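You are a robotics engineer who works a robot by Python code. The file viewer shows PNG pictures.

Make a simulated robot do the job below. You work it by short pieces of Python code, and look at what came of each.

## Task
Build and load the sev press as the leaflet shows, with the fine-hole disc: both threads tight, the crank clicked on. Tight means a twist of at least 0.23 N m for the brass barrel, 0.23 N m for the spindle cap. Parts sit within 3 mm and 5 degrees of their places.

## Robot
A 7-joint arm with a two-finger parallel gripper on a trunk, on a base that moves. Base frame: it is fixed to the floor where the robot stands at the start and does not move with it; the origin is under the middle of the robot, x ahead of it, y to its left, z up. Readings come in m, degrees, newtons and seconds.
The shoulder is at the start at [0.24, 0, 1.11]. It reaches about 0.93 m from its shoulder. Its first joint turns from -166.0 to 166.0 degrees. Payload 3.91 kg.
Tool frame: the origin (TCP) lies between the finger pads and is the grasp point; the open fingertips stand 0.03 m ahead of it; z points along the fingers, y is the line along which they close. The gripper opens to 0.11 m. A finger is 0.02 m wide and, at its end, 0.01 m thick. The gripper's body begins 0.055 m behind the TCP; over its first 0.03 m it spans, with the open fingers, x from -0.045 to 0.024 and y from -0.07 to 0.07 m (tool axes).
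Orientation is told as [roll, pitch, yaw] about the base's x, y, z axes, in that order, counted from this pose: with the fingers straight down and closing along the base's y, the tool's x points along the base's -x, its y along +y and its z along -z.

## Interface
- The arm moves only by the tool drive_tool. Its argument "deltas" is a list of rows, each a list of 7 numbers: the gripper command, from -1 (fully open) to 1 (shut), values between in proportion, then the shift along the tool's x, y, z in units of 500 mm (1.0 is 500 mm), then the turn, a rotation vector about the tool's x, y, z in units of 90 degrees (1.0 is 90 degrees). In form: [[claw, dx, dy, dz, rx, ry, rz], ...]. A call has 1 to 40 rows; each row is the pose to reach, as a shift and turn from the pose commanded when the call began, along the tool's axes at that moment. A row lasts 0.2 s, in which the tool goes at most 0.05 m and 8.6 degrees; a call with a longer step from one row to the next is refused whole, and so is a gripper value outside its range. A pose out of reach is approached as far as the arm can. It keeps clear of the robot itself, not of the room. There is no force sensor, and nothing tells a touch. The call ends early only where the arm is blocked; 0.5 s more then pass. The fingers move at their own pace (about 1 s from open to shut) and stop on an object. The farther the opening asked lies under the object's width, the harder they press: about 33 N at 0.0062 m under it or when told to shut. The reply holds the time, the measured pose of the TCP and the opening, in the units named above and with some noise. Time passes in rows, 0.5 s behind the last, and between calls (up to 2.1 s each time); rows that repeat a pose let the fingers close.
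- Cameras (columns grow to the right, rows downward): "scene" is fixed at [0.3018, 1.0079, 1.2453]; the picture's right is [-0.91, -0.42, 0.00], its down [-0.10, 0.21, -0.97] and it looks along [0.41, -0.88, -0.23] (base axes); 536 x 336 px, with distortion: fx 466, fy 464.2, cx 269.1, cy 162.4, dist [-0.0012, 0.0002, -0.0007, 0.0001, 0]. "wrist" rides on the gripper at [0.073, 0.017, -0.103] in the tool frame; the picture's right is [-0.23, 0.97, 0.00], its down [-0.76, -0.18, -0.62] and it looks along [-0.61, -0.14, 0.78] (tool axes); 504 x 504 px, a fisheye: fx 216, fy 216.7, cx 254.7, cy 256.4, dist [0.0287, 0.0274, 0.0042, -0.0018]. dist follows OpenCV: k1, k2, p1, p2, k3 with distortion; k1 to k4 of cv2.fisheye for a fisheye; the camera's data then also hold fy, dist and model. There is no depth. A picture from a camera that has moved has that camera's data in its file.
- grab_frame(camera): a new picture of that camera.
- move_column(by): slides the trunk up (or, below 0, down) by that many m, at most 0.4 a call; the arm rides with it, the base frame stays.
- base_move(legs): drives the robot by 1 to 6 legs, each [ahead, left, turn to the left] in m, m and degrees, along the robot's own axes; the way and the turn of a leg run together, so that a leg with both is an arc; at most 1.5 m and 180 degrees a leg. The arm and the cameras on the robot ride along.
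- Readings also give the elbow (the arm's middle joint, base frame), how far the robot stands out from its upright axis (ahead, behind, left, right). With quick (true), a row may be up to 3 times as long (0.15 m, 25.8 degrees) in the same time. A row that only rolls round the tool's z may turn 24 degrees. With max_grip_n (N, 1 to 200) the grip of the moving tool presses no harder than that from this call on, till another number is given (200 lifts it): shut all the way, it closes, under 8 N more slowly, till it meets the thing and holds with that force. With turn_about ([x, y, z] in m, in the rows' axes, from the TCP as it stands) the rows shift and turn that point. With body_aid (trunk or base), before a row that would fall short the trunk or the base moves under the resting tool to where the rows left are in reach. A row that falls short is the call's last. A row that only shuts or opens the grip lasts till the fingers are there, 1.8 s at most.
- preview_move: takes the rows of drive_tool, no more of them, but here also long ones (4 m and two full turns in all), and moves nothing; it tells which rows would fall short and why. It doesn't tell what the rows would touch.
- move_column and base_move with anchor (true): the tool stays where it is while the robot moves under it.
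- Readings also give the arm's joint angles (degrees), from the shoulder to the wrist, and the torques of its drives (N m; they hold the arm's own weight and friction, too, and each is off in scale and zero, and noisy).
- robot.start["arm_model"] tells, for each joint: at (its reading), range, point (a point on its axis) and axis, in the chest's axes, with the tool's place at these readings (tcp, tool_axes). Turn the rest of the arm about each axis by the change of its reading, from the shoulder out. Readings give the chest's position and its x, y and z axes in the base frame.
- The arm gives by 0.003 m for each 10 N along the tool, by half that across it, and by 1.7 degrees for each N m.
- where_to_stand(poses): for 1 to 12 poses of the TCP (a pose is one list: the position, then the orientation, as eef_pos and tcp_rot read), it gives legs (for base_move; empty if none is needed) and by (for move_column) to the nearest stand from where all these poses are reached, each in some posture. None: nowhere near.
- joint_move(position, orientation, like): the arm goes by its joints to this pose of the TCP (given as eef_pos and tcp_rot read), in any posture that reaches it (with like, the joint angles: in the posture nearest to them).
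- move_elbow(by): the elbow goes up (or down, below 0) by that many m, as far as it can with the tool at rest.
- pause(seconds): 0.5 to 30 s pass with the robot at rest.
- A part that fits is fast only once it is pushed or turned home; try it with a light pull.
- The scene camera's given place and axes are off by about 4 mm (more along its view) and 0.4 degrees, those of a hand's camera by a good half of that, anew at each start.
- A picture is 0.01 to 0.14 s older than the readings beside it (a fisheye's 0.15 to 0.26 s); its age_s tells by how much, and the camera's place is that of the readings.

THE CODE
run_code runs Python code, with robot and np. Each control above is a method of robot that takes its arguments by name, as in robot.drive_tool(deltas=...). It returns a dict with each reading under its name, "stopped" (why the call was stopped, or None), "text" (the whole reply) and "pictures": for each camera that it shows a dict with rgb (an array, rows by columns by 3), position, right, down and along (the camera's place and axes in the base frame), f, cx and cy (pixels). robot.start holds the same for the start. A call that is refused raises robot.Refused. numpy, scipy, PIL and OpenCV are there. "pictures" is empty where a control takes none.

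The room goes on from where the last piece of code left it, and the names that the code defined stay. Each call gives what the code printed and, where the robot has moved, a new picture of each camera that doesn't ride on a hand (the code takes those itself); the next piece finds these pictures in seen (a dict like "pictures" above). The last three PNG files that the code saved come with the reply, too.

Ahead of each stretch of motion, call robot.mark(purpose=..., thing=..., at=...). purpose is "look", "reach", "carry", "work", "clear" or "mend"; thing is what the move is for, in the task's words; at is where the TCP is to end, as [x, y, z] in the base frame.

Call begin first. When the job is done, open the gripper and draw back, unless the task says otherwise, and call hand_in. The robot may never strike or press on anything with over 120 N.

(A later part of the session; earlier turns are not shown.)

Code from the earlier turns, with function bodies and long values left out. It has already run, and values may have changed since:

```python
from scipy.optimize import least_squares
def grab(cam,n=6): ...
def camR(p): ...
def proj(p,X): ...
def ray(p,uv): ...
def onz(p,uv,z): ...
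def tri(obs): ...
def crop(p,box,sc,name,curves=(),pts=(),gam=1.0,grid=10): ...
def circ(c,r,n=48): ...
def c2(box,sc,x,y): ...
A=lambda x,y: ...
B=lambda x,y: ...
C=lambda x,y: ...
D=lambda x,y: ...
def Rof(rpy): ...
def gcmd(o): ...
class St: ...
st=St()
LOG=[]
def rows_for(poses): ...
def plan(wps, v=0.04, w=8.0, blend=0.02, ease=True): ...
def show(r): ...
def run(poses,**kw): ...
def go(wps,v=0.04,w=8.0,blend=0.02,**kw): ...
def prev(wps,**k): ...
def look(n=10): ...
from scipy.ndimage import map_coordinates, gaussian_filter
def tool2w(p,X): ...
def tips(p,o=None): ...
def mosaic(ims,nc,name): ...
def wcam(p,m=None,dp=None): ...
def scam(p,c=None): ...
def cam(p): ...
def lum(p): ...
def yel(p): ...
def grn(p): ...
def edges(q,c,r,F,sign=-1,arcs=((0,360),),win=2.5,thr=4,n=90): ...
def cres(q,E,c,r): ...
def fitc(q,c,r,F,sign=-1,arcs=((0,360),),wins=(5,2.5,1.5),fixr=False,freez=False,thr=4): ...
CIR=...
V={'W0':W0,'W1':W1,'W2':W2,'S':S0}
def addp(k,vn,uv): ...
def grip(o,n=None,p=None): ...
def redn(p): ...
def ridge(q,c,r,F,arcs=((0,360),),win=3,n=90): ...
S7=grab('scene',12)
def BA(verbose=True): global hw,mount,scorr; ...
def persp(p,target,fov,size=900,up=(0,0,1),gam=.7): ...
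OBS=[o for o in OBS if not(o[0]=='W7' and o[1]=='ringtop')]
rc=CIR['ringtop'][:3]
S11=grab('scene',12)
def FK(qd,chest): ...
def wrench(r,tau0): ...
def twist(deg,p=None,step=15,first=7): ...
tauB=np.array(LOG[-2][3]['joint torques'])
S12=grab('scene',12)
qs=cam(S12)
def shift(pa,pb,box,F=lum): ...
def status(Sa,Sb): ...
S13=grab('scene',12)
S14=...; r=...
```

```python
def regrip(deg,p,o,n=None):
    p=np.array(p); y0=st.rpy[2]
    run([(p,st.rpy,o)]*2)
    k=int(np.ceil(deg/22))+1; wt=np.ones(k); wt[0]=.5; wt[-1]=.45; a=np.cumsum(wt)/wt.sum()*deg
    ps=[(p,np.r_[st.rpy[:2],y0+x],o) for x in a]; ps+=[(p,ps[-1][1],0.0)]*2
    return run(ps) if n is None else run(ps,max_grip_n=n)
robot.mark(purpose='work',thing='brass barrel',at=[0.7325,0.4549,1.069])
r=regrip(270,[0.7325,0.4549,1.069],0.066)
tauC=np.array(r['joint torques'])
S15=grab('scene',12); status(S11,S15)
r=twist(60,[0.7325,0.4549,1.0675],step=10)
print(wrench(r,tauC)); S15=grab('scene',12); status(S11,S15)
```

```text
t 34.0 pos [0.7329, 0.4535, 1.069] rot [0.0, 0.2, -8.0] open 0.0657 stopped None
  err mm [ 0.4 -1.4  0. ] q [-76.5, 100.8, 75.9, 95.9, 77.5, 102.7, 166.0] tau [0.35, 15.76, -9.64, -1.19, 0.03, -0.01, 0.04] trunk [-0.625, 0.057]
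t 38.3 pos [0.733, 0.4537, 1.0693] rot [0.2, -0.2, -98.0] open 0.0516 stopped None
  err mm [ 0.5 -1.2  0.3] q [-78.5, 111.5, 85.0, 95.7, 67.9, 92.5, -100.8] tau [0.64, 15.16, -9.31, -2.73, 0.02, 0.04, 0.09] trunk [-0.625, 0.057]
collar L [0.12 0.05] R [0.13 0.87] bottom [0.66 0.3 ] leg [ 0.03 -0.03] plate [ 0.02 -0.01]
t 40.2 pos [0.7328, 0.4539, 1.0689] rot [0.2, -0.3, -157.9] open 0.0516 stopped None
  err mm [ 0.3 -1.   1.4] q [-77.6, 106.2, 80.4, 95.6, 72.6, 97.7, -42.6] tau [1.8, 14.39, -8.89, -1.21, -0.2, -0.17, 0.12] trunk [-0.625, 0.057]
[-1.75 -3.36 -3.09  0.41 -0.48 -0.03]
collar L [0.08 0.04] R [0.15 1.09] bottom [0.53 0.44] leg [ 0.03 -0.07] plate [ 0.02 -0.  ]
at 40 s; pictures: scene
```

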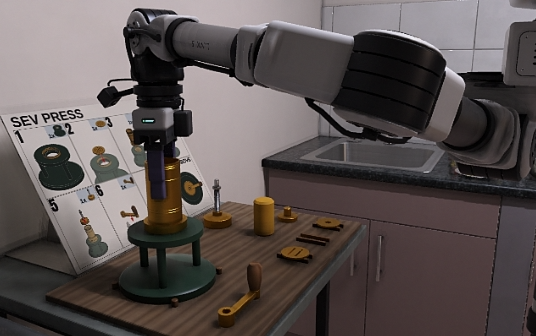

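```python
for i in range(5):
    r=twist(40,[0.7325,0.4550,1.0672],step=10)
    S15=grab('scene',8); status(S11,S15)
    if r['joint torques'][6]>0.24 or abs(shift(S11,S15,(152,252,170,292))[0])>0.4 or r['stopped']: break
mosaic([crop(cam(S11),(110,190,230,310),6,None,[circ(rc-[0,0,.006],.033)],gam=.7),crop(cam(S15),(110,190,230,310),6,None,[circ(rc-[0,0,.006],.033)],gam=.7)],2,'a.png')
```

```text
t 41.8 pos [0.7316, 0.4549, 1.0674] rot [0.1, -0.3, 162.0] open 0.0516 stopped None
  err mm [-0.9 -0.1  0.2] q [-77.0, 103.2, 77.9, 95.6, 75.3, 100.6, -3.4] tau [2.72, 14.21, -9.23, -0.79, -0.4, -0.4, 0.15] trunk [-0.625, 0.057]
collar L [0.05 0.05] R [0.07 0.18] bottom [0.7  0.41] leg [ 0.04 -0.06] plate [ 0.01 -0.  ]
t 43.4 pos [0.7317, 0.4551, 1.0672] rot [0.1, -0.1, 122.0] open 0.0516 stopped None
  err mm [-0.8  0.1  0. ] q [-76.8, 102.4, 77.2, 95.7, 76.2, 101.4, 36.4] tau [2.27, 14.19, -8.9, -0.73, -0.34, -0.19, 0.14] trunk [-0.625, 0.057]
collar L [0.13 0.07] R [0.15 1.39] bottom [0.69 0.35] leg [ 0.05 -0.07] plate [ 0.01 -0.01]
t 45.0 pos [0.732, 0.4551, 1.0669] rot [0.2, -0.2, 82.0] open 0.0516 stopped None
  err mm [-0.5  0.1 -0.3] q [-76.8, 102.0, 77.1, 95.9, 76.6, 101.4, 76.3] tau [2.28, 14.14, -8.84, -0.64, -0.36, -0.16, 0.15] trunk [-0.625, 0.057]
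collar L [0.16 0.06] R [0.1  0.41] bottom [1.29 0.05] leg [ 0.05 -0.1 ] plate [ 0.02 -0.01]
t 46.6 pos [0.733, 0.4546, 1.0679] rot [0.2, -0.2, 42.0] open 0.0516 stopped None
  err mm [ 0.5 -0.4  0.7] q [-76.8, 102.4, 77.1, 95.7, 76.3, 101.3, 116.5] tau [1.91, 14.31, -8.96, -0.4, -0.37, -0.22, 0.13] trunk [-0.625, 0.057]
collar L [0.16 0.05] R [0.06 0.19] bottom [ 1.46 -0.4 ] leg [ 0.06 -0.11] plate [ 0.02 -0.01]
t 48.0 pos [0.733, 0.4544, 1.0677] rot [0.1, -0.2, 2.1] open 0.0516 stopped None
  err mm [ 0.5 -0.6  0.5] q [-76.9, 102.0, 77.0, 95.9, 76.6, 101.3, 156.1] tau [2.2, 14.28, -8.93, -0.53, -0.34, -0.28, 0.17] trunk [-0.625, 0.057]
collar L [0.19 0.03] R [0.06 0.15] bottom [ 1.78 -0.52] leg [ 0.07 -0.14] plate [ 0.03 -0.01]
at 48 s; pictures: scene, a.png
```

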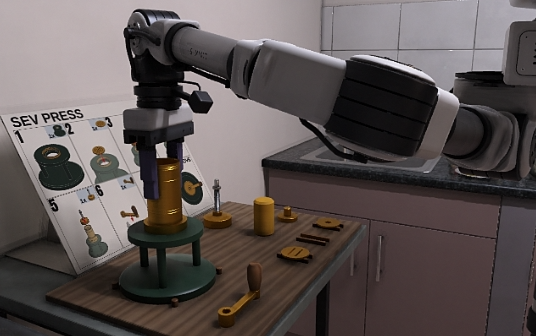

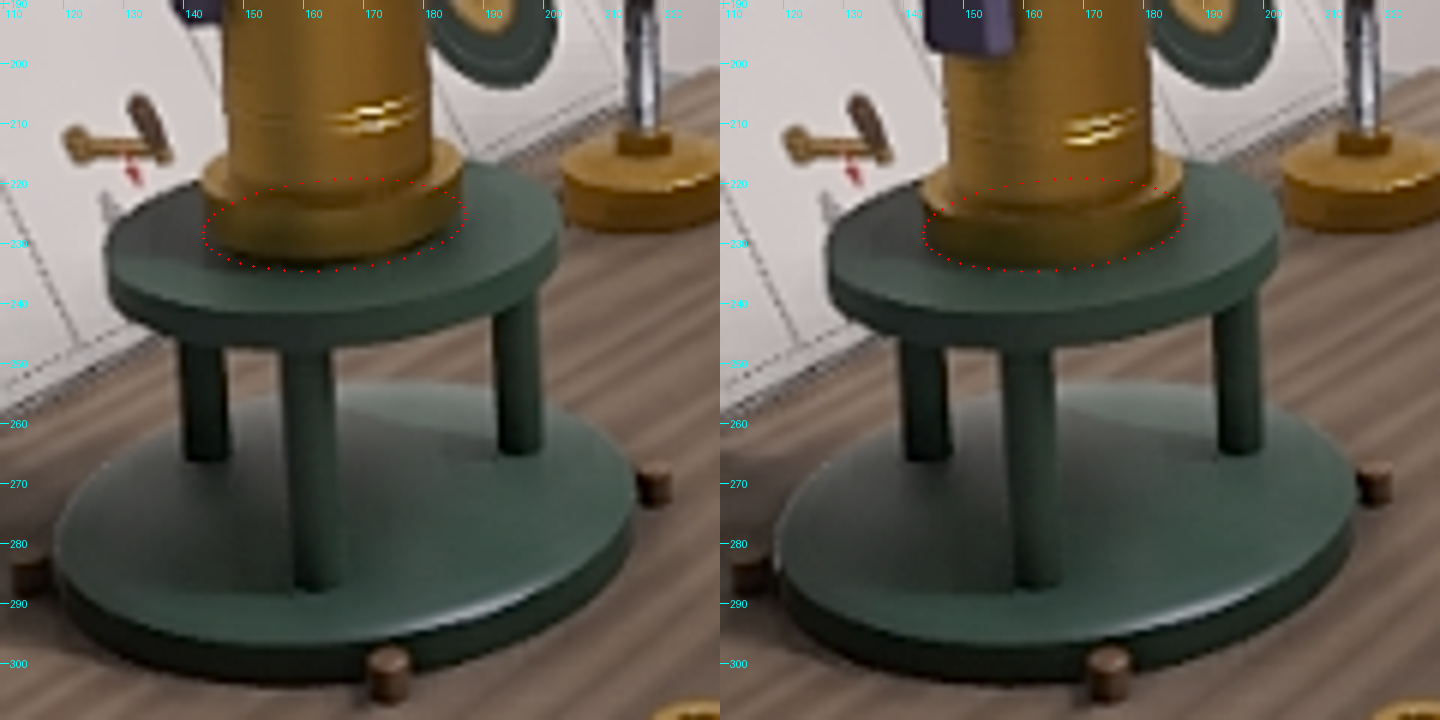

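```python
S16=grab('scene',20)
mosaic([crop(cam(s_),(138,205,192,240),13,None,[circ(rc-[0,0,.006],.033),circ(rc+[0,0,.006],.033)],gam=.6) for s_ in (S11,S14,S16,S7)],2,'a.png')
for s_ in (S11,S12,S13,S14,S16): print(shift(S11,s_,(164,205,179,215)))
```

```text
[0. 0.]
[-0.6   0.81]
[0.21 0.84]
[0.85 0.91]
[-1.82 -0.09]
at 48 s; pictures: a.png
```

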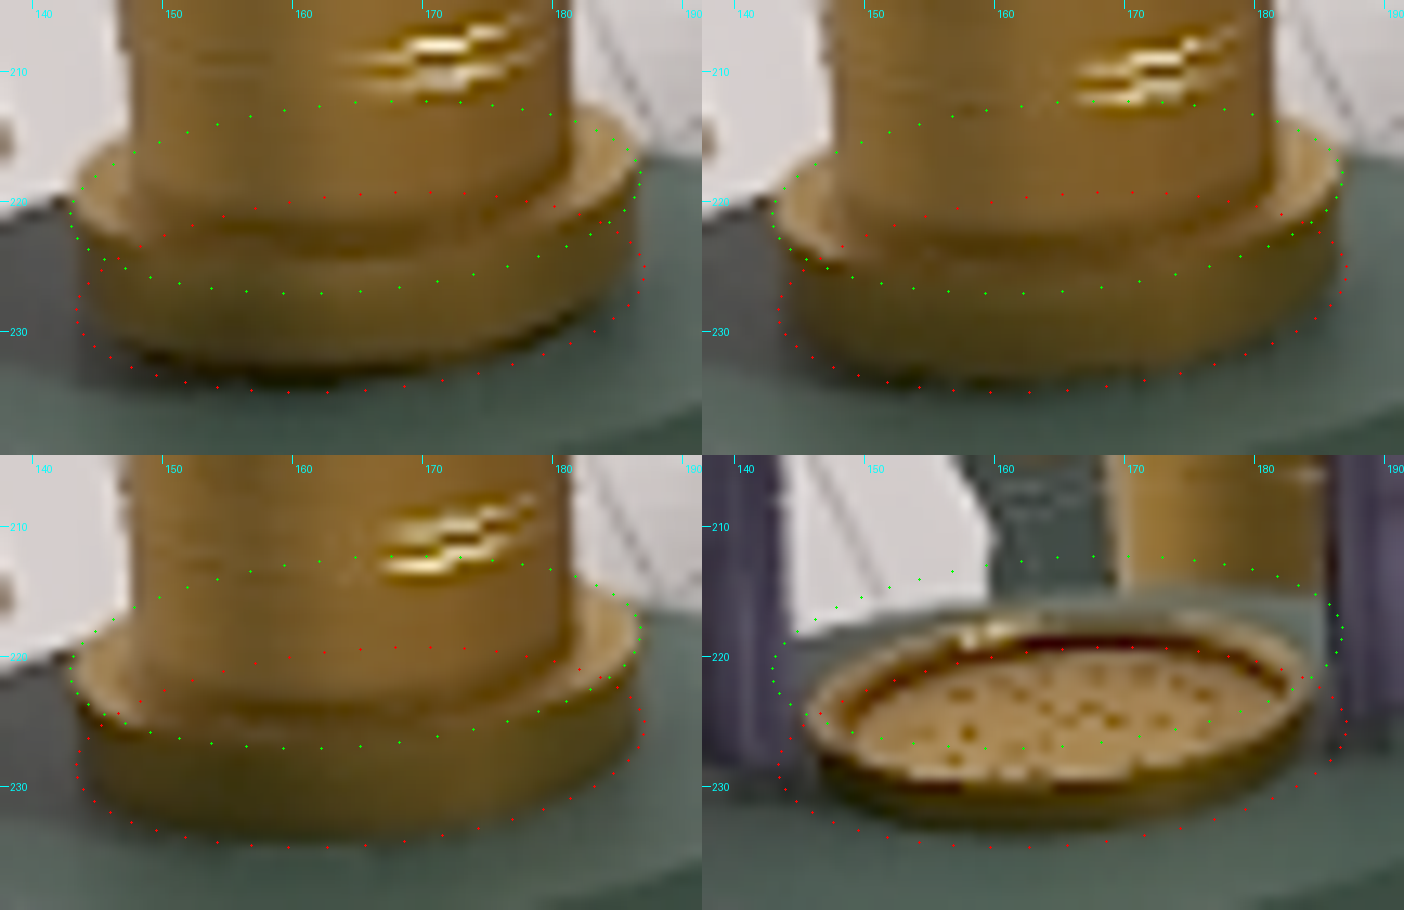

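```python
robot.mark(purpose='work',thing='brass barrel',at=[0.7324,0.4551,1.067])
r=regrip(200,[0.7324,0.4551,1.0678],0.066)
for i in range(6):
    r=twist(30,[0.7324,0.4551,1.0662],step=9)
    S15=grab('scene',8); lg=shift(S11,S15,(152,252,170,292)); print('leg',lg)
    if r['joint torques'][6]>0.23 or abs(lg[0])>0.4 or r['stopped']: break
```

```text
t 49.0 pos [0.733, 0.4543, 1.0677] rot [0.1, -0.2, 2.1] open 0.0655 stopped None
  err mm [ 0.6 -0.8 -0.1] q [-76.9, 102.0, 76.9, 95.9, 76.6, 101.3, 156.2] tau [0.45, 15.59, -9.54, -1.63, -0.01, 0.09, 0.07] trunk [-0.625, 0.057]
t 52.5 pos [0.7328, 0.4545, 1.0682] rot [0.0, -0.1, -158.0] open 0.0515 stopped None
  err mm [ 0.4 -0.6  0.4] q [-78.4, 112.4, 85.8, 95.5, 67.1, 91.9, -40.3] tau [0.36, 15.02, -9.42, -2.5, 0.06, -0.09, 0.06] trunk [-0.625, 0.057]
t 53.8 pos [0.7328, 0.4544, 1.068] rot [0.0, -0.2, 172.1] open 0.0515 stopped None
  err mm [ 0.4 -0.7  1.8] q [-78.0, 109.4, 83.2, 95.5, 69.9, 94.8, -11.6] tau [1.91, 13.63, -8.55, -1.44, -0.24, -0.24, 0.18] trunk [-0.625, 0.057]
leg [ 0.08 -0.14]
t 55.1 pos [0.7327, 0.4544, 1.0678] rot [0.1, -0.2, 142.1] open 0.0515 stopped None
  err mm [ 0.3 -0.7  1.6] q [-77.6, 106.7, 80.9, 95.6, 72.4, 97.3, 17.4] tau [0.92, 13.78, -8.06, -1.51, -0.03, 0.12, 0.08] trunk [-0.625, 0.057]
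leg [ 0.07 -0.13]
t 56.4 pos [0.7327, 0.4543, 1.0677] rot [0.1, -0.2, 111.8] open 0.0515 stopped None
  err mm [ 0.3 -0.8  1.5] q [-77.2, 104.3, 78.7, 95.7, 74.6, 99.6, 47.0] tau [0.68, 14.36, -8.74, -1.38, 0.0, 0.26, 0.12] trunk [-0.625, 0.057]
leg [ 0.07 -0.13]
t 57.6 pos [0.7327, 0.4543, 1.0675] rot [0.1, -0.2, 82.4] open 0.0515 stopped None
  err mm [ 0.3 -0.8  1.3] q [-77.4, 104.2, 79.0, 96.0, 74.7, 99.2, 76.3] tau [0.83, 14.27, -8.7, -0.98, -0.14, 0.03, 0.42] trunk [-0.625, 0.057]
leg [ 0.06 -0.12]
at 58 s; pictures: scene
```

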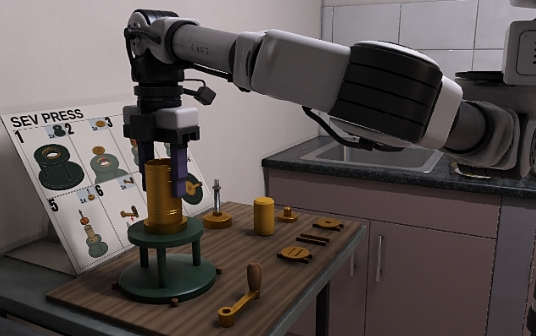

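```python
r=twist(5,None,step=3,first=2.5)
S15=grab('scene',8); print('leg',shift(S11,S15,(152,252,170,292)))
```

```text
t 58.3 pos [0.7327, 0.4543, 1.0675] rot [0.0, -0.2, 77.5] open 0.0515 stopped None
  err mm [ 0.3 -0.8  1.3] q [-77.3, 103.8, 78.6, 96.0, 75.0, 99.6, 81.2] tau [1.29, 14.36, -8.37, -0.78, -0.13, 0.17, 0.53] trunk [-0.625, 0.057]
leg [ 0.06 -0.13]
at 58 s; pictures: scene
```

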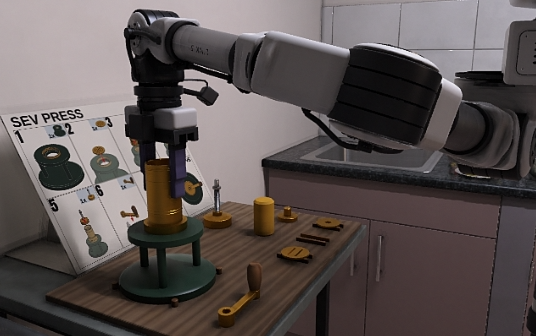

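```python
robot.mark(purpose='clear',thing='brass barrel',at=[0.7324,0.4551,1.135])
r=grip(0.068)
robot.mark(purpose='reach',thing='dough',at=[0.6795,0.2107,1.02])
r=go([([0.7324,0.4551,1.15],80,None),([0.70,0.32,1.14],92,None),([0.6795,0.2107,1.07],105,0.062),([0.6795,0.2107,1.02],105,0.062)],v=0.035,blend=0.025)
W12=look(); S17=grab('scene',12); q=cam(W12)
dc=np.array([0.6793,0.2101,0.962])
crop(q,(0,0,504,504),2,'w.png',grid=50)
crop(q,(195,145,315,265),9,'c.png',[circ(dc,.0205),circ(dc-[0,0,.072],.0205)],gam=.7)
```

```text
t 59.3 pos [0.7327, 0.4539, 1.0658] rot [0.0, -0.2, 77.0] open 0.0679 stopped None
  err mm [ 0.3 -1.2 -0.4] q [-77.2, 103.7, 78.7, 96.1, 75.1, 99.5, 81.5] tau [0.52, 15.34, -9.74, -1.83, 0.02, 0.09, 0.13] trunk [-0.625, 0.057]
t 62.6 pos [0.678, 0.21, 1.019] rot [0.0, -0.3, 104.9] open 0.0625 stopped None
  err mm [-1.5 -0.7 -1. ] q [-62.1, 106.9, 80.6, 121.2, 70.9, 89.2, 14.7] tau [0.66, 11.89, -8.58, -2.22, 0.07, -0.05, 0.04] trunk [-0.625, 0.057]
at 63 s; pictures: scene, w.png, c.png
```

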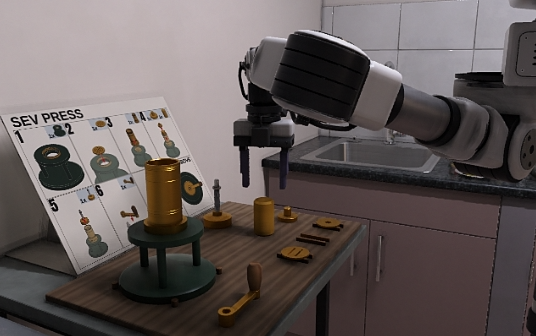

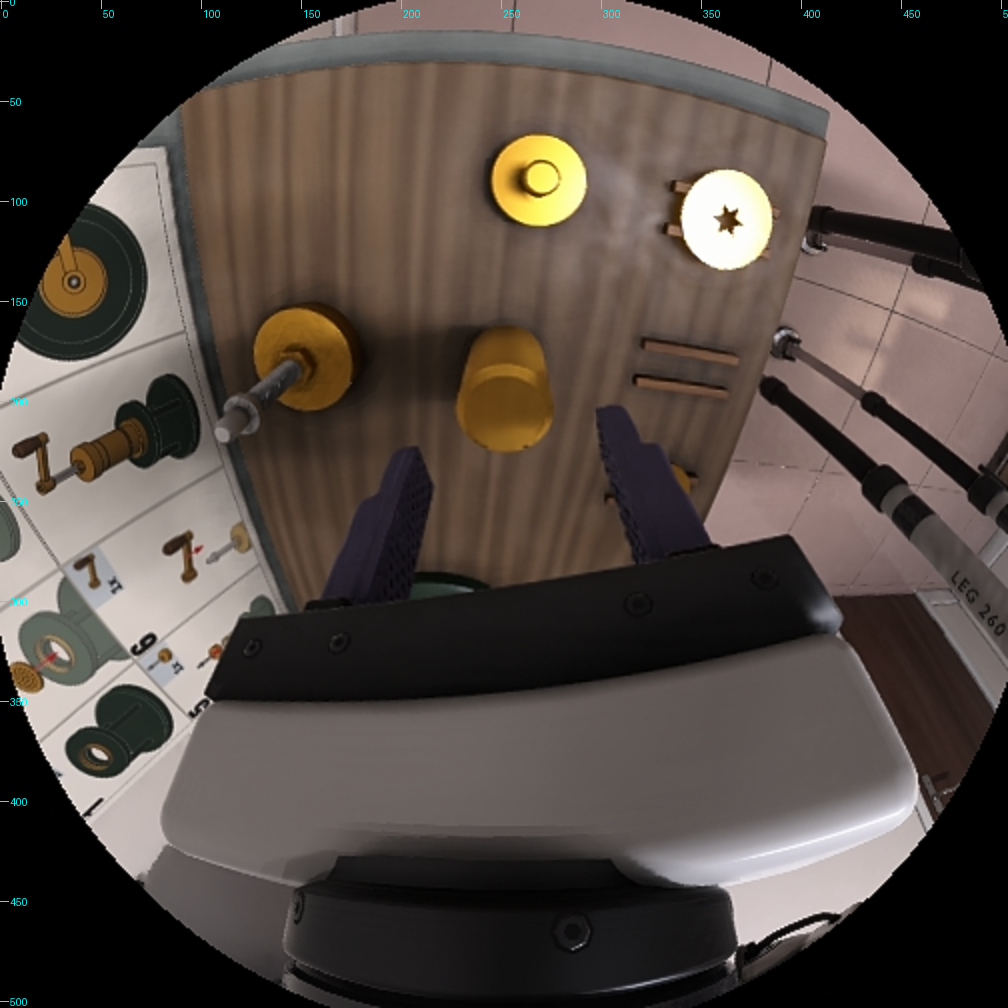

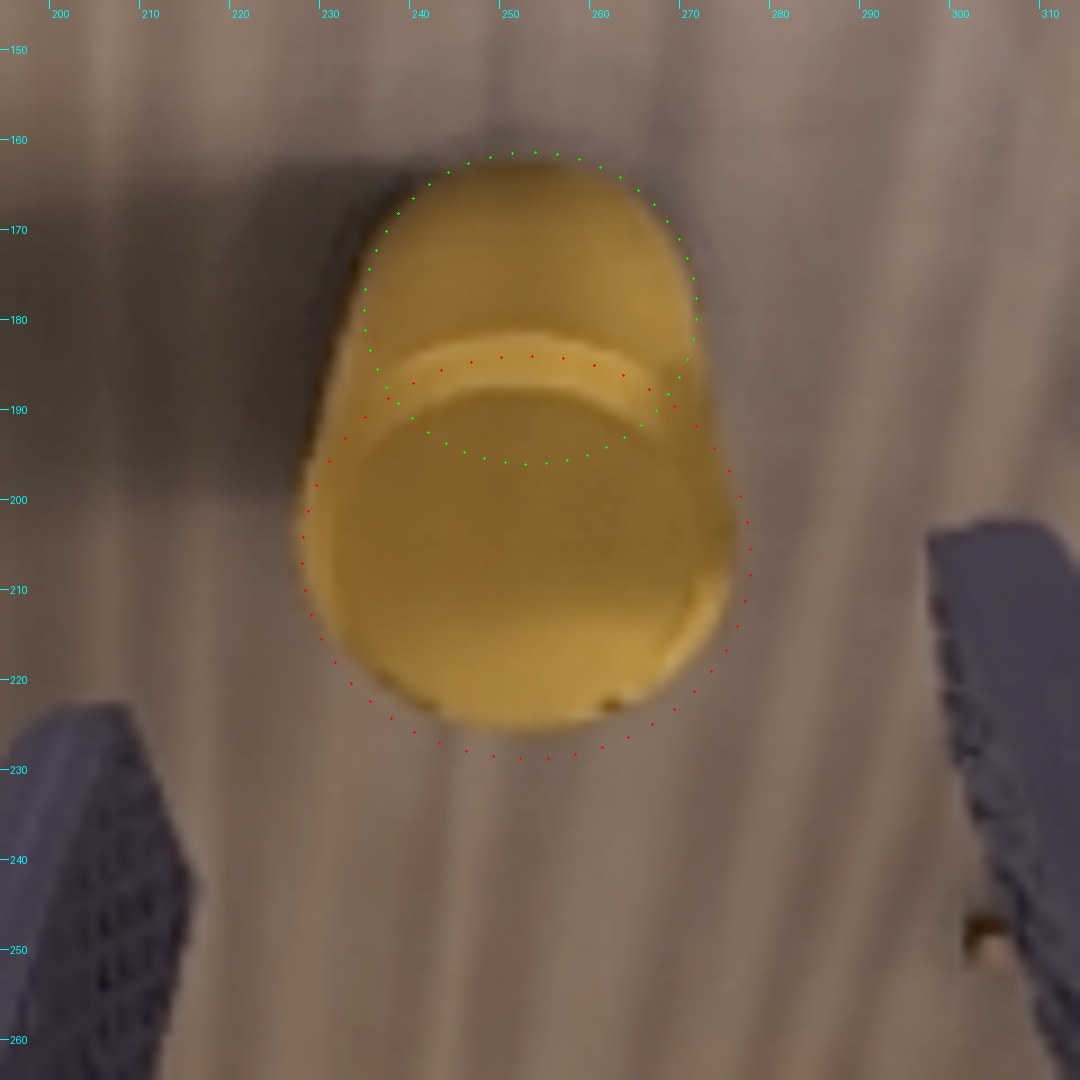

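```python
V['W12']=W12; V['S17']=S17
c_,r_,E,e=fitc(q,CIR['star'][:3],.025,lum(W12)); print('star',c_.round(4),r_,e)
ims=[crop(q,(235,55,305,125),9,None,gam=1),crop(q,(100,140,190,230),7,None,gam=.8),crop(q,(330,75,400,145),9,None,gam=1),crop(cam(S17),(245,185,305,245),10,None,gam=.7)]
mosaic(ims,2,'a.png')
crop(q,(103,185,138,225),24,'b.png',gam=.8)
```

```text
star [0.5737 0.1223 0.9023] 0.024969926937016305 0.10760495603142498
at 63 s; pictures: a.png, b.png
```

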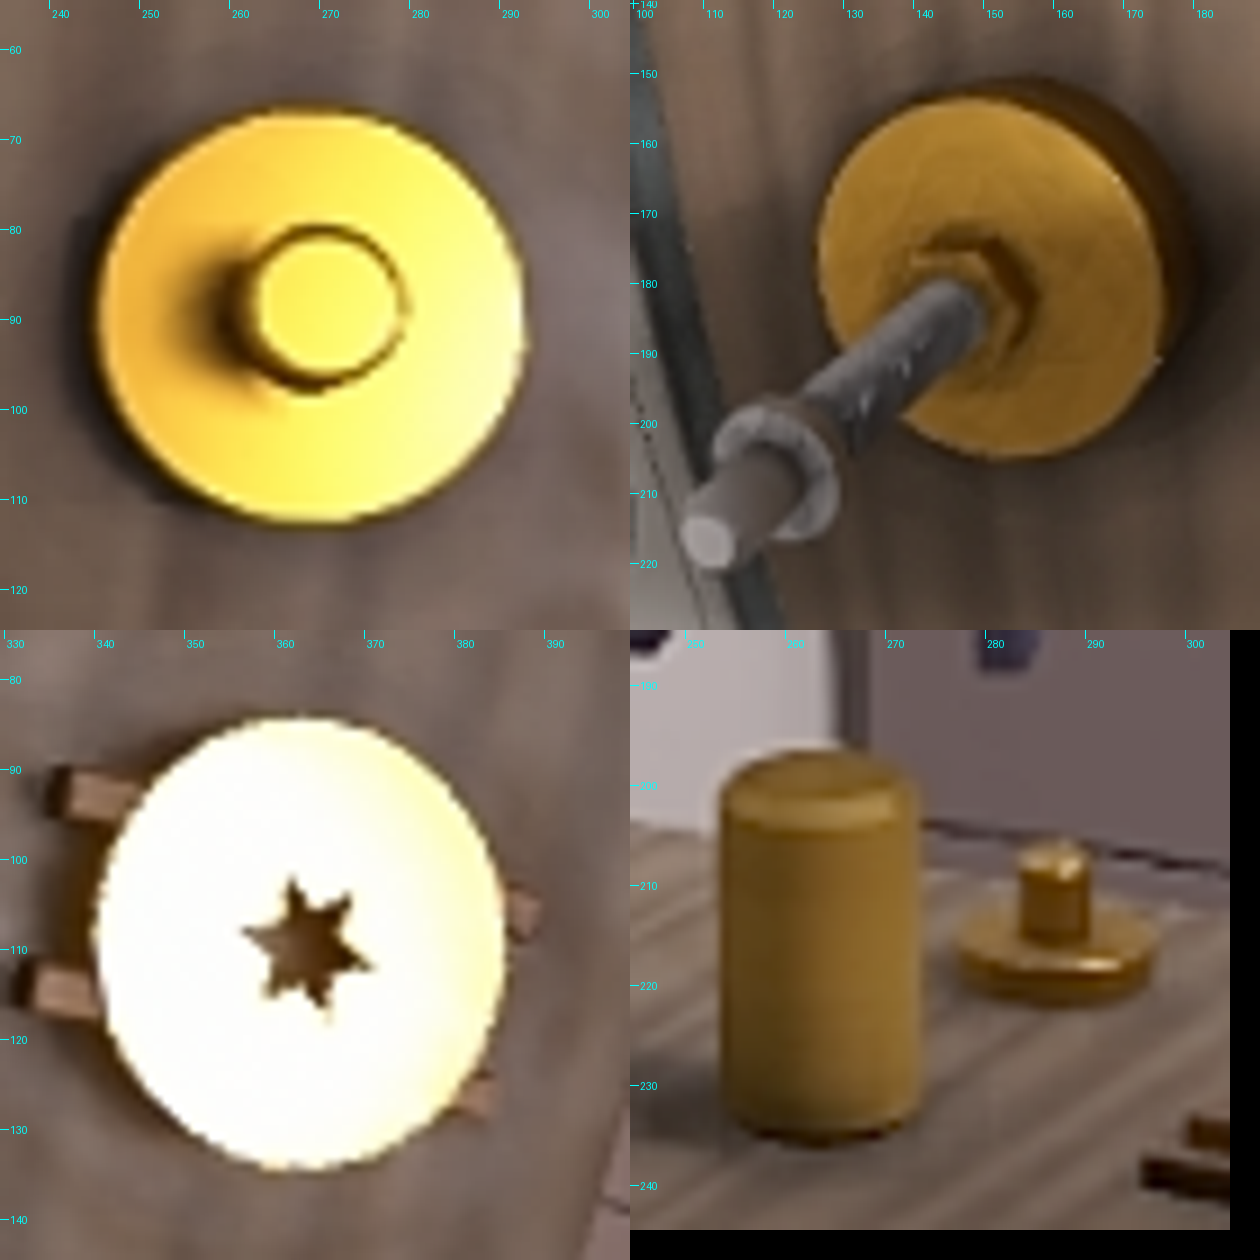

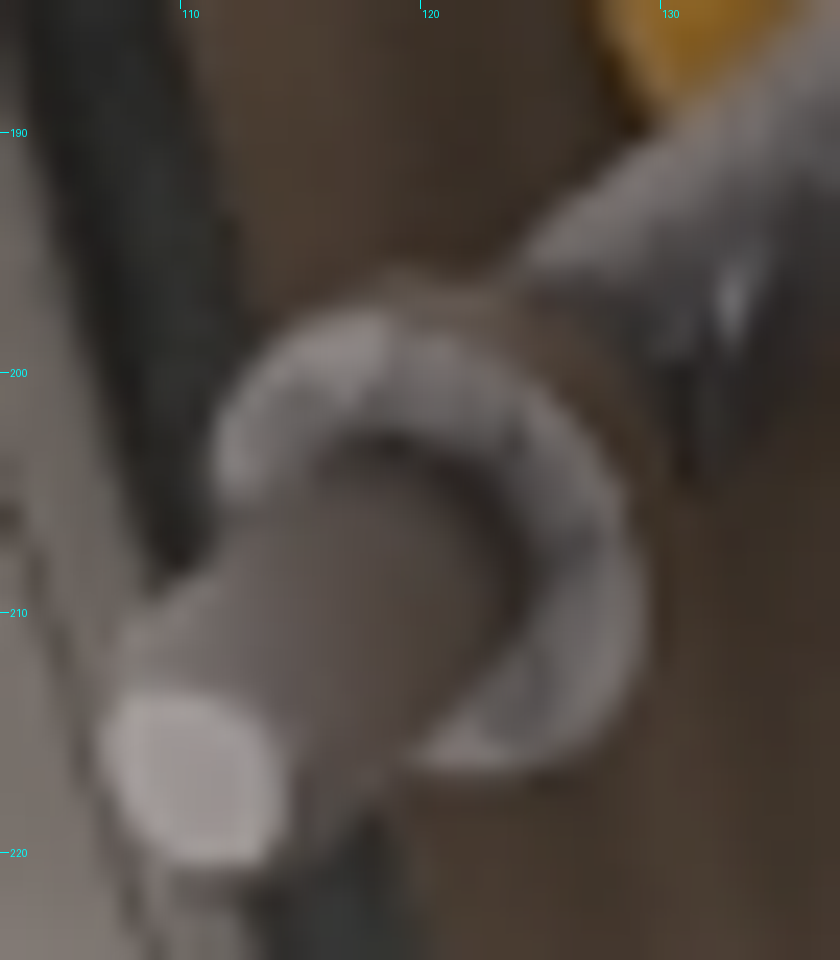

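```python
OBS.append(('W12','star',E))
addp('knob','W12',[270.9,87.8]); addp('dough','W12',[251.9,206.2])
addp('tip','W12',[110.6,216.9]); addp('tip','S',c2((195,170),16,345,150))
CIR['cap']=np.array([0.792,0.205,0.909,.030]); CIR['pis']=np.array([0.6685,0.1158,0.898,.022])
for vn,k,arcs,sg in (('W12','cap',((60,350),),-1),('W8','cap',((70,220),),-1),('W1','cap',((30,330),),-1),('W12','pis',((0,360),),-1),('W1','pis',((0,360),),-1)):
    c_,r_,E,e=fitc(cam(V[vn]),CIR[k][:3],CIR[k][3],lum(V[vn]),sign=sg,arcs=arcs,wins=(3,2,1.5)); print(vn,k,c_.round(4),round(r_,4),round(e,2),len(E[0])); OBS.append((vn,k,E))
PS=BA(False)
q=cam(W12); print('tcp',q['T'][0],'cmd',st.p)
cc=CIR['cap'][:3]; tp=PS['tip']
mosaic([crop(cam(S17),(195,170,245,235),13,None,[circ(cc,CIR['cap'][3]),circ(np.r_[cc[:2],.891],CIR['cap'][3]),circ(tp,.004),circ(tp-[0,0,.016],.009),circ(cc+[0,0,.008],.0105)],gam=.7),crop(cam(S17),(245,180,305,245),13,None,[circ(CIR['pis'][:3],CIR['pis'][3]),circ(np.r_[CIR['pis'][:2],.891],CIR['pis'][3]),circ(PS['knob'],.008),circ(PS['dough'],.0165),circ(np.r_[PS['dough'][:2],.891],.0165)],gam=.7)],2,'a.png')
```

```text
W12 cap [0.7912 0.2024 0.909 ] 0.0296 0.1 73
W8 cap [0.7911 0.2034 0.909 ] 0.0299 0.15 38
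W1 cap [0.793  0.2035 0.909 ] 0.0299 0.11 75
W12 pis [0.6674 0.1154 0.898 ] 0.0218 0.1 90
W1 pis [0.6701 0.1145 0.898 ] 0.0223 0.11 90

mount [ 2.85  0.79 -1.28] [-0.02  0.01  0.16] sd [0.35 0.26 0.4 ] [0.07 0.09 0.08] hw,delta [0.0099 0.0016]
scene [ 1.7 -2.5 -1.9] [ 0.33 -0.11 -0.01]
W0 [0.2  0.1  0.08] [ 0.02 -0.02 -0.05]; W1 [-0.87 -1.75 -0.12] [-0.06  0.04 -0.03]; W2 [-0.25  0.22  0.1 ] [ 0.08 -0.04 -0.04]; W3 [0.62 0.62 0.39] [ 0.01 -0.01 -0.  ]; W5 [-1.39 -0.69  0.22] [-0.02  0.03 -0.13]; W4 [-0. -0. -0.] [-0. -0. -0.]; W7 [ 0.39 -0.14  0.04] [-0.01  0.01  0.01]; W6 [-0.16  0.39 -0.76] [0.01 0.01 0.  ]; W8 [ 1.21  0.02 -0.75] [ 0.01 -0.05  0.11]; W12 [0.03 0.54 0.72] [-0.   -0.07  0.09]; 
bin [0.7992 0.3135 0.9962 0.0236] [0.37 0.35 0.5  0.08]
cap [0.792  0.2034 0.9087 0.0298] [0.42 0.37 0.65 0.1 ]
fine [0.5786 0.2069 0.9028 0.0249] [0.34 0.32 0.57 0.07]
pis [0.6679 0.1158 0.9017 0.0216] [0.4  0.37 0.79 0.08]
ringtop [0.7322 0.4547 0.9876 0.0275] [0.37 0.36 0.39 0.09]
slot [0.5807 0.2916 0.9029 0.025 ] [0.32 0.32 0.5  0.06]
star [0.5738 0.1223 0.9027 0.025 ] [0.38 0.36 0.58 0.06]
knob [0.6676 0.1153 0.9194]
dough [0.68   0.21   0.9613]
barrel [0.7985 0.3129 0.995 ]
peg1 [0.672  0.3996 0.8992]
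peg2 [0.6756 0.5141 0.8994]
hub [0.5874 0.5218 0.91  ]
starc [0.5737 0.1225 0.903 ]
held5 [0.7343 0.4549 1.0376]
seated [0.7323 0.4542 0.9845]
peg3 [0.7874 0.3952 0.8975]
tip [0.7922 0.2035 0.9901]
tcp [0.67802653 0.21054354 1.01971958] cmd [0.6795 0.2107 1.02  ]
at 63 s; pictures: a.png
```

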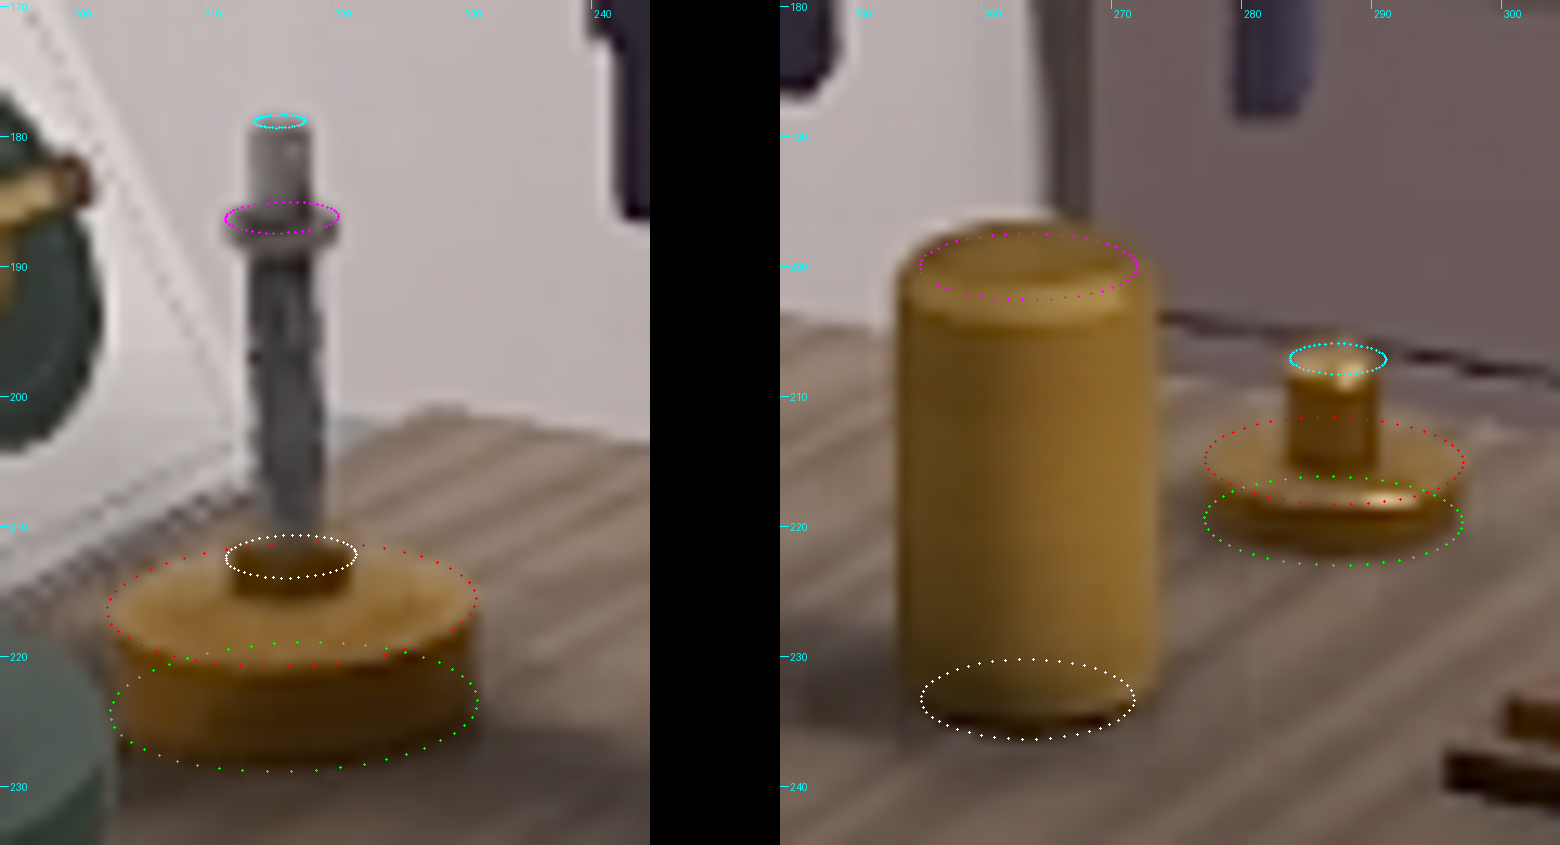

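```python
robot.mark(purpose='reach',thing='dough',at=[0.6812,0.2103,0.978])
ps=plan([([0.6812,0.2103,1.0],None,0.056),([0.6812,0.2103,0.978],None,0.054)],v=0.018,blend=0.006)
ps+=[(ps[-1][0],ps[-1][1],0.0)]*2
r=run(ps,max_grip_n=8)
W13=look(); q=cam(W13)
crop(q,(195,160,315,270),7,'c.png',[circ(np.r_[q['T'][0][:2],.962],.0165)],gam=.7)
```

```text
t 65.4 pos [0.6796, 0.2096, 0.9768] rot [0.0, 0.0, 105.0] open 0.0407 stopped None
  err mm [-1.6 -0.7 -1.2] q [-61.4, 104.3, 85.8, 122.7, 75.8, 85.8, 13.7] tau [0.55, 12.57, -8.88, -1.97, 0.05, 0.04, 0.09] trunk [-0.625, 0.057]
at 65 s; pictures: scene, c.png
```

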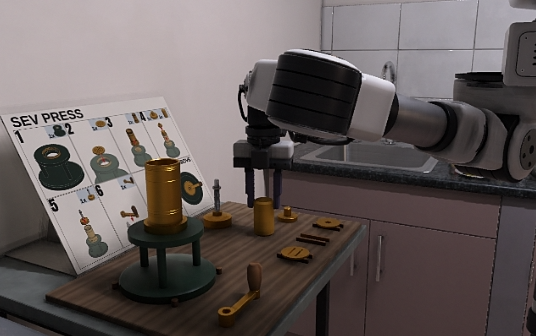

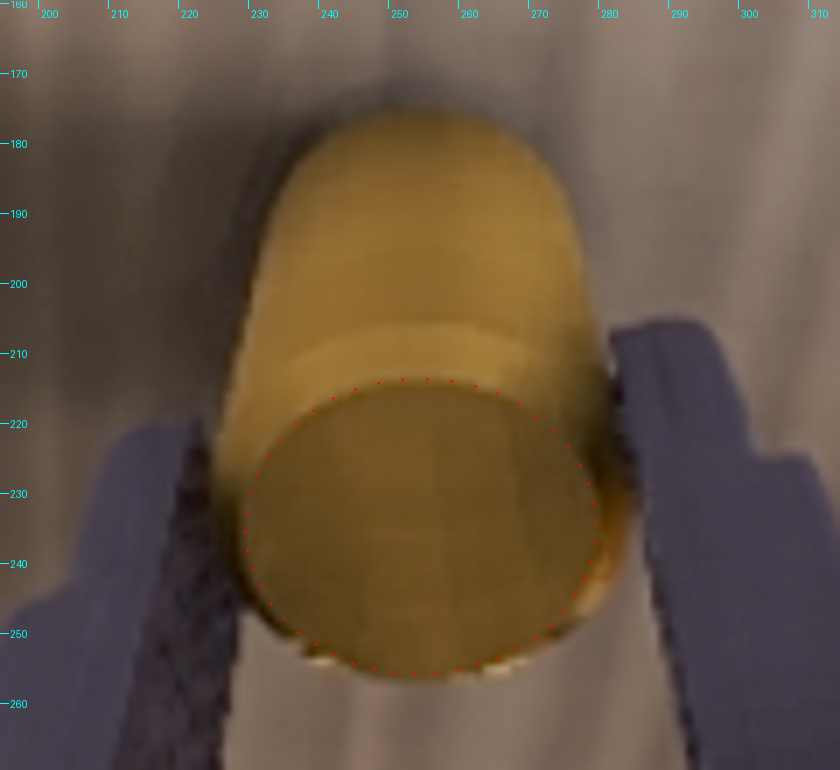

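```python
wp=[([0.6812,0.2103,1.06],107,None),([0.70,0.31,1.205],118,None),([0.7324,0.4551,1.205],128,None),([0.7324,0.4551,1.182],128,None)]
prev(wp)
robot.mark(purpose='carry',thing='dough',at=[0.7324,0.4551,1.182])
r=go(wp,v=0.032,blend=0.025)
W14=look(); S18=grab('scene',12); q=cam(W14); qs=cam(S18); t=q['T'][0]
bt=np.array([0.7322,0.4546,1.0865])
crop(q,(195,140,315,270),8,'c.png',[circ(bt,.0235),circ(t-[0,0,.085],.0165),circ(t-[0,0,.015],.0165)],gam=.7)
crop(qs,(125,85,205,185),11,'a.png',[circ(bt,.0235),circ(t-[0,0,.085],.0165)],gam=.7)
```

```text
every row is in reach
t 68.9 pos [0.7321, 0.454, 1.1811] rot [0.1, 0.1, 127.8] open 0.0407 stopped None
  err mm [-0.3 -1.1 -0.9] q [-74.0, 112.7, 71.9, 84.3, 67.9, 109.0, 34.5] tau [0.72, 16.23, -8.71, -2.68, 0.05, -0.01, 0.09] trunk [-0.625, 0.057]
at 69 s; pictures: scene, c.png, a.png
```

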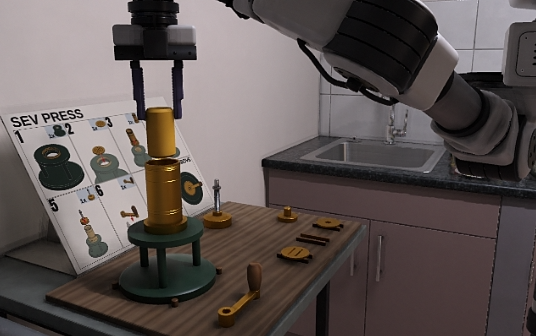

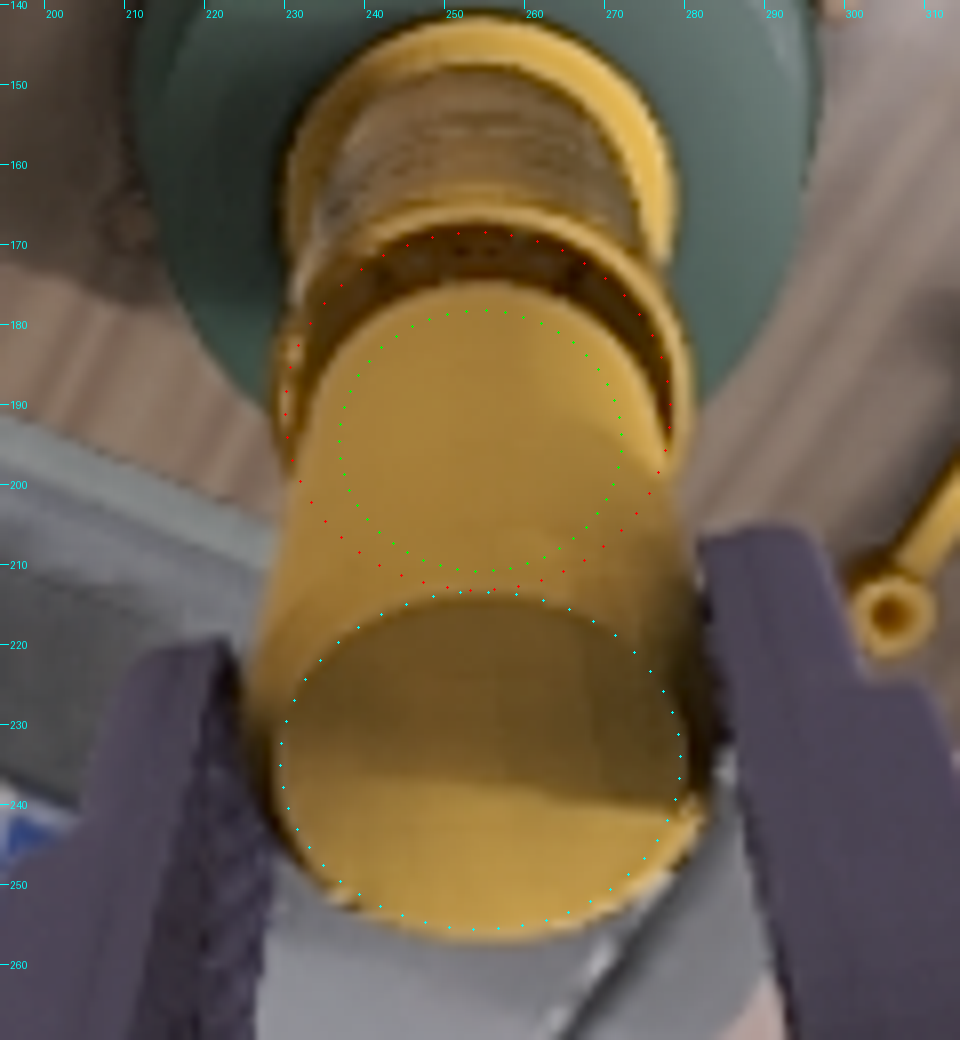

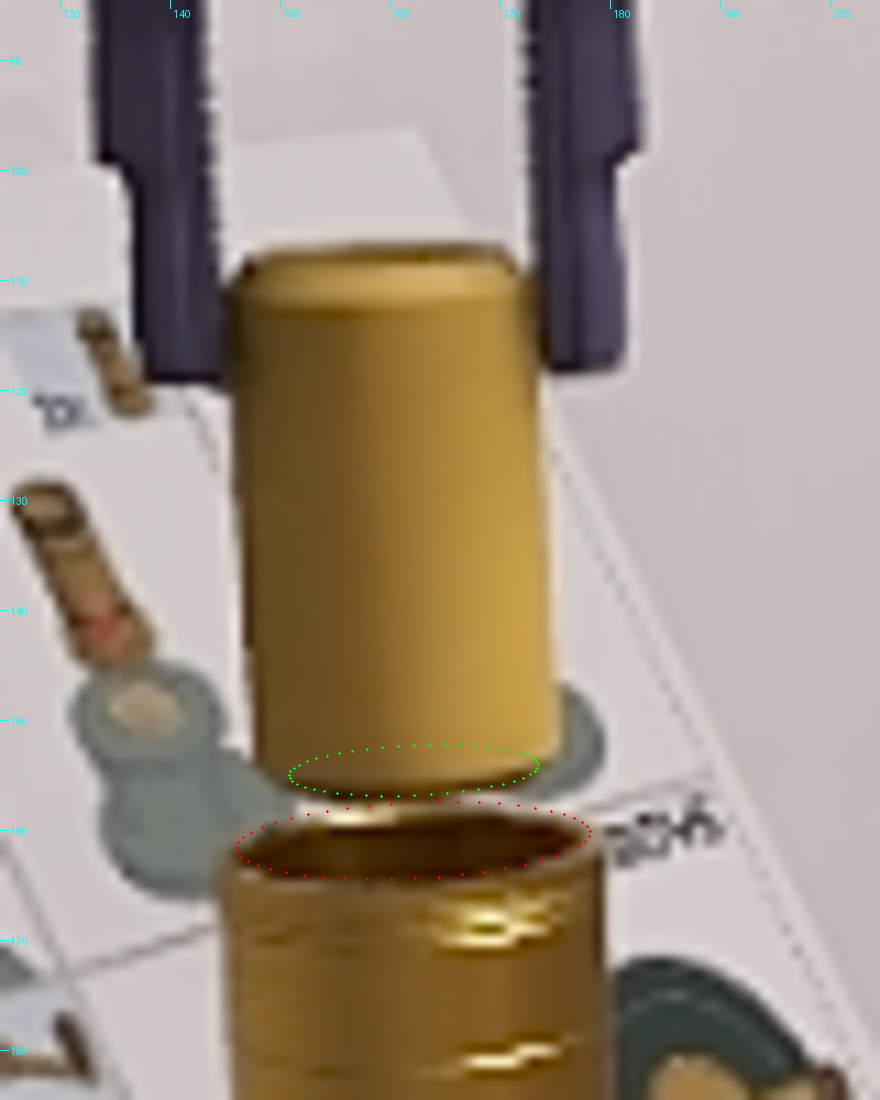

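```python
robot.mark(purpose='carry',thing='dough',at=[0.7325,0.4549,1.120])
r=go([([0.7325,0.4549,1.120],None,None)],v=0.016)
print(wrench(r,np.array(LOG[-2][3]['joint torques'])))
robot.mark(purpose='clear',thing='dough',at=[0.7325,0.4549,1.120])
r=grip(0.058)
W15=look(); S19=grab('scene',12); q=cam(W15)
crop(q,(195,160,315,270),8,'c.png',[circ(bt-[0,0,.001],.0235),circ([bt[0],bt[1],1.0545],.0165)],gam=.7)
```

```text
t 70.5 pos [0.7321, 0.4549, 1.1196] rot [0.0, -0.1, 127.9] open 0.0407 stopped None
  err mm [-0.4 -0.  -0.4] q [-76.1, 107.9, 75.1, 91.3, 71.3, 103.8, 32.3] tau [0.65, 15.65, -9.58, -2.12, -0.01, 0.02, 0.09] trunk [-0.625, 0.057]
[-3.02 -1.   -0.58  0.12 -0.59 -0.  ]
t 71.3 pos [0.7321, 0.4548, 1.1196] rot [0.0, -0.1, 127.9] open 0.0576 stopped None
  err mm [-0.4 -0.1 -0.4] q [-76.1, 107.9, 75.1, 91.3, 71.3, 103.8, 32.3] tau [0.6, 15.98, -9.11, -2.16, -0.01, 0.06, 0.09] trunk [-0.625, 0.057]
at 71 s; pictures: scene, c.png
```

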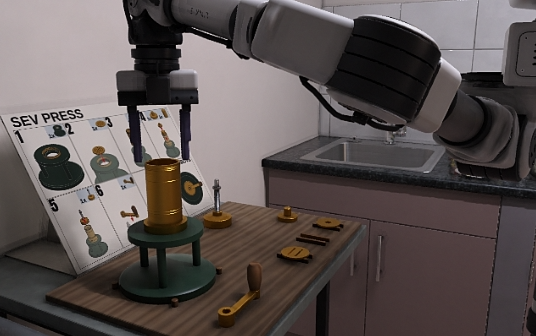

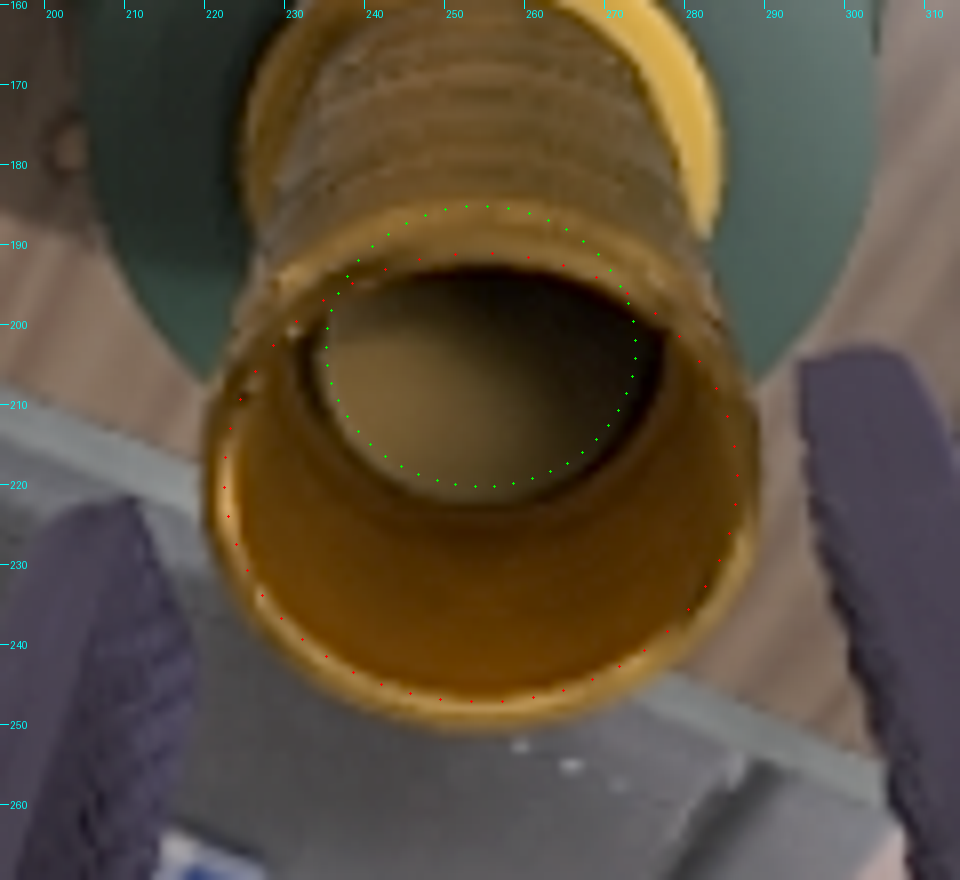

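```python
wp=[([0.7325,0.4549,1.145],130,0.052),([0.69,0.27,1.12],150,0.04),([0.6690,0.1160,1.02],165,0.034),([0.6690,0.1160,0.968],165,0.034)]
prev(wp)
robot.mark(purpose='reach',thing='piston',at=[0.669,0.116,0.968])
r=go(wp,v=0.036,blend=0.025)
W16=look(); q=cam(W16); t=q['T'][0]
c_,r_,E,e=fitc(q,CIR['pis'][:3],.0216,lum(W16),arcs=((-110,80),),wins=(4,2,1.5),freez=True); print(c_.round(4),(c_-t).round(4),e)
crop(q,(0,0,504,504),2,'w.png',grid=50)
crop(q,(195,160,315,270),8,'c.png',[circ(PS['knob'],.008)],pts=E[0],gam=.7)
```

```text
every row is in reach
t 74.9 pos [0.6686, 0.116, 0.9686] rot [-0.1, 0.0, 164.9] open 0.0366 stopped None
  err mm [-0.4 -0.   0.6] q [-47.7, 107.1, 88.8, 122.8, 74.9, 81.9, -59.0] tau [0.13, 12.46, -8.95, -1.82, 0.01, 0.03, 0.11] trunk [-0.625, 0.057]
[0.6688 0.1153 0.9015] [ 0.0002 -0.0007 -0.0671] 0.09503594968791976
at 75 s; pictures: scene, w.png, c.png
```

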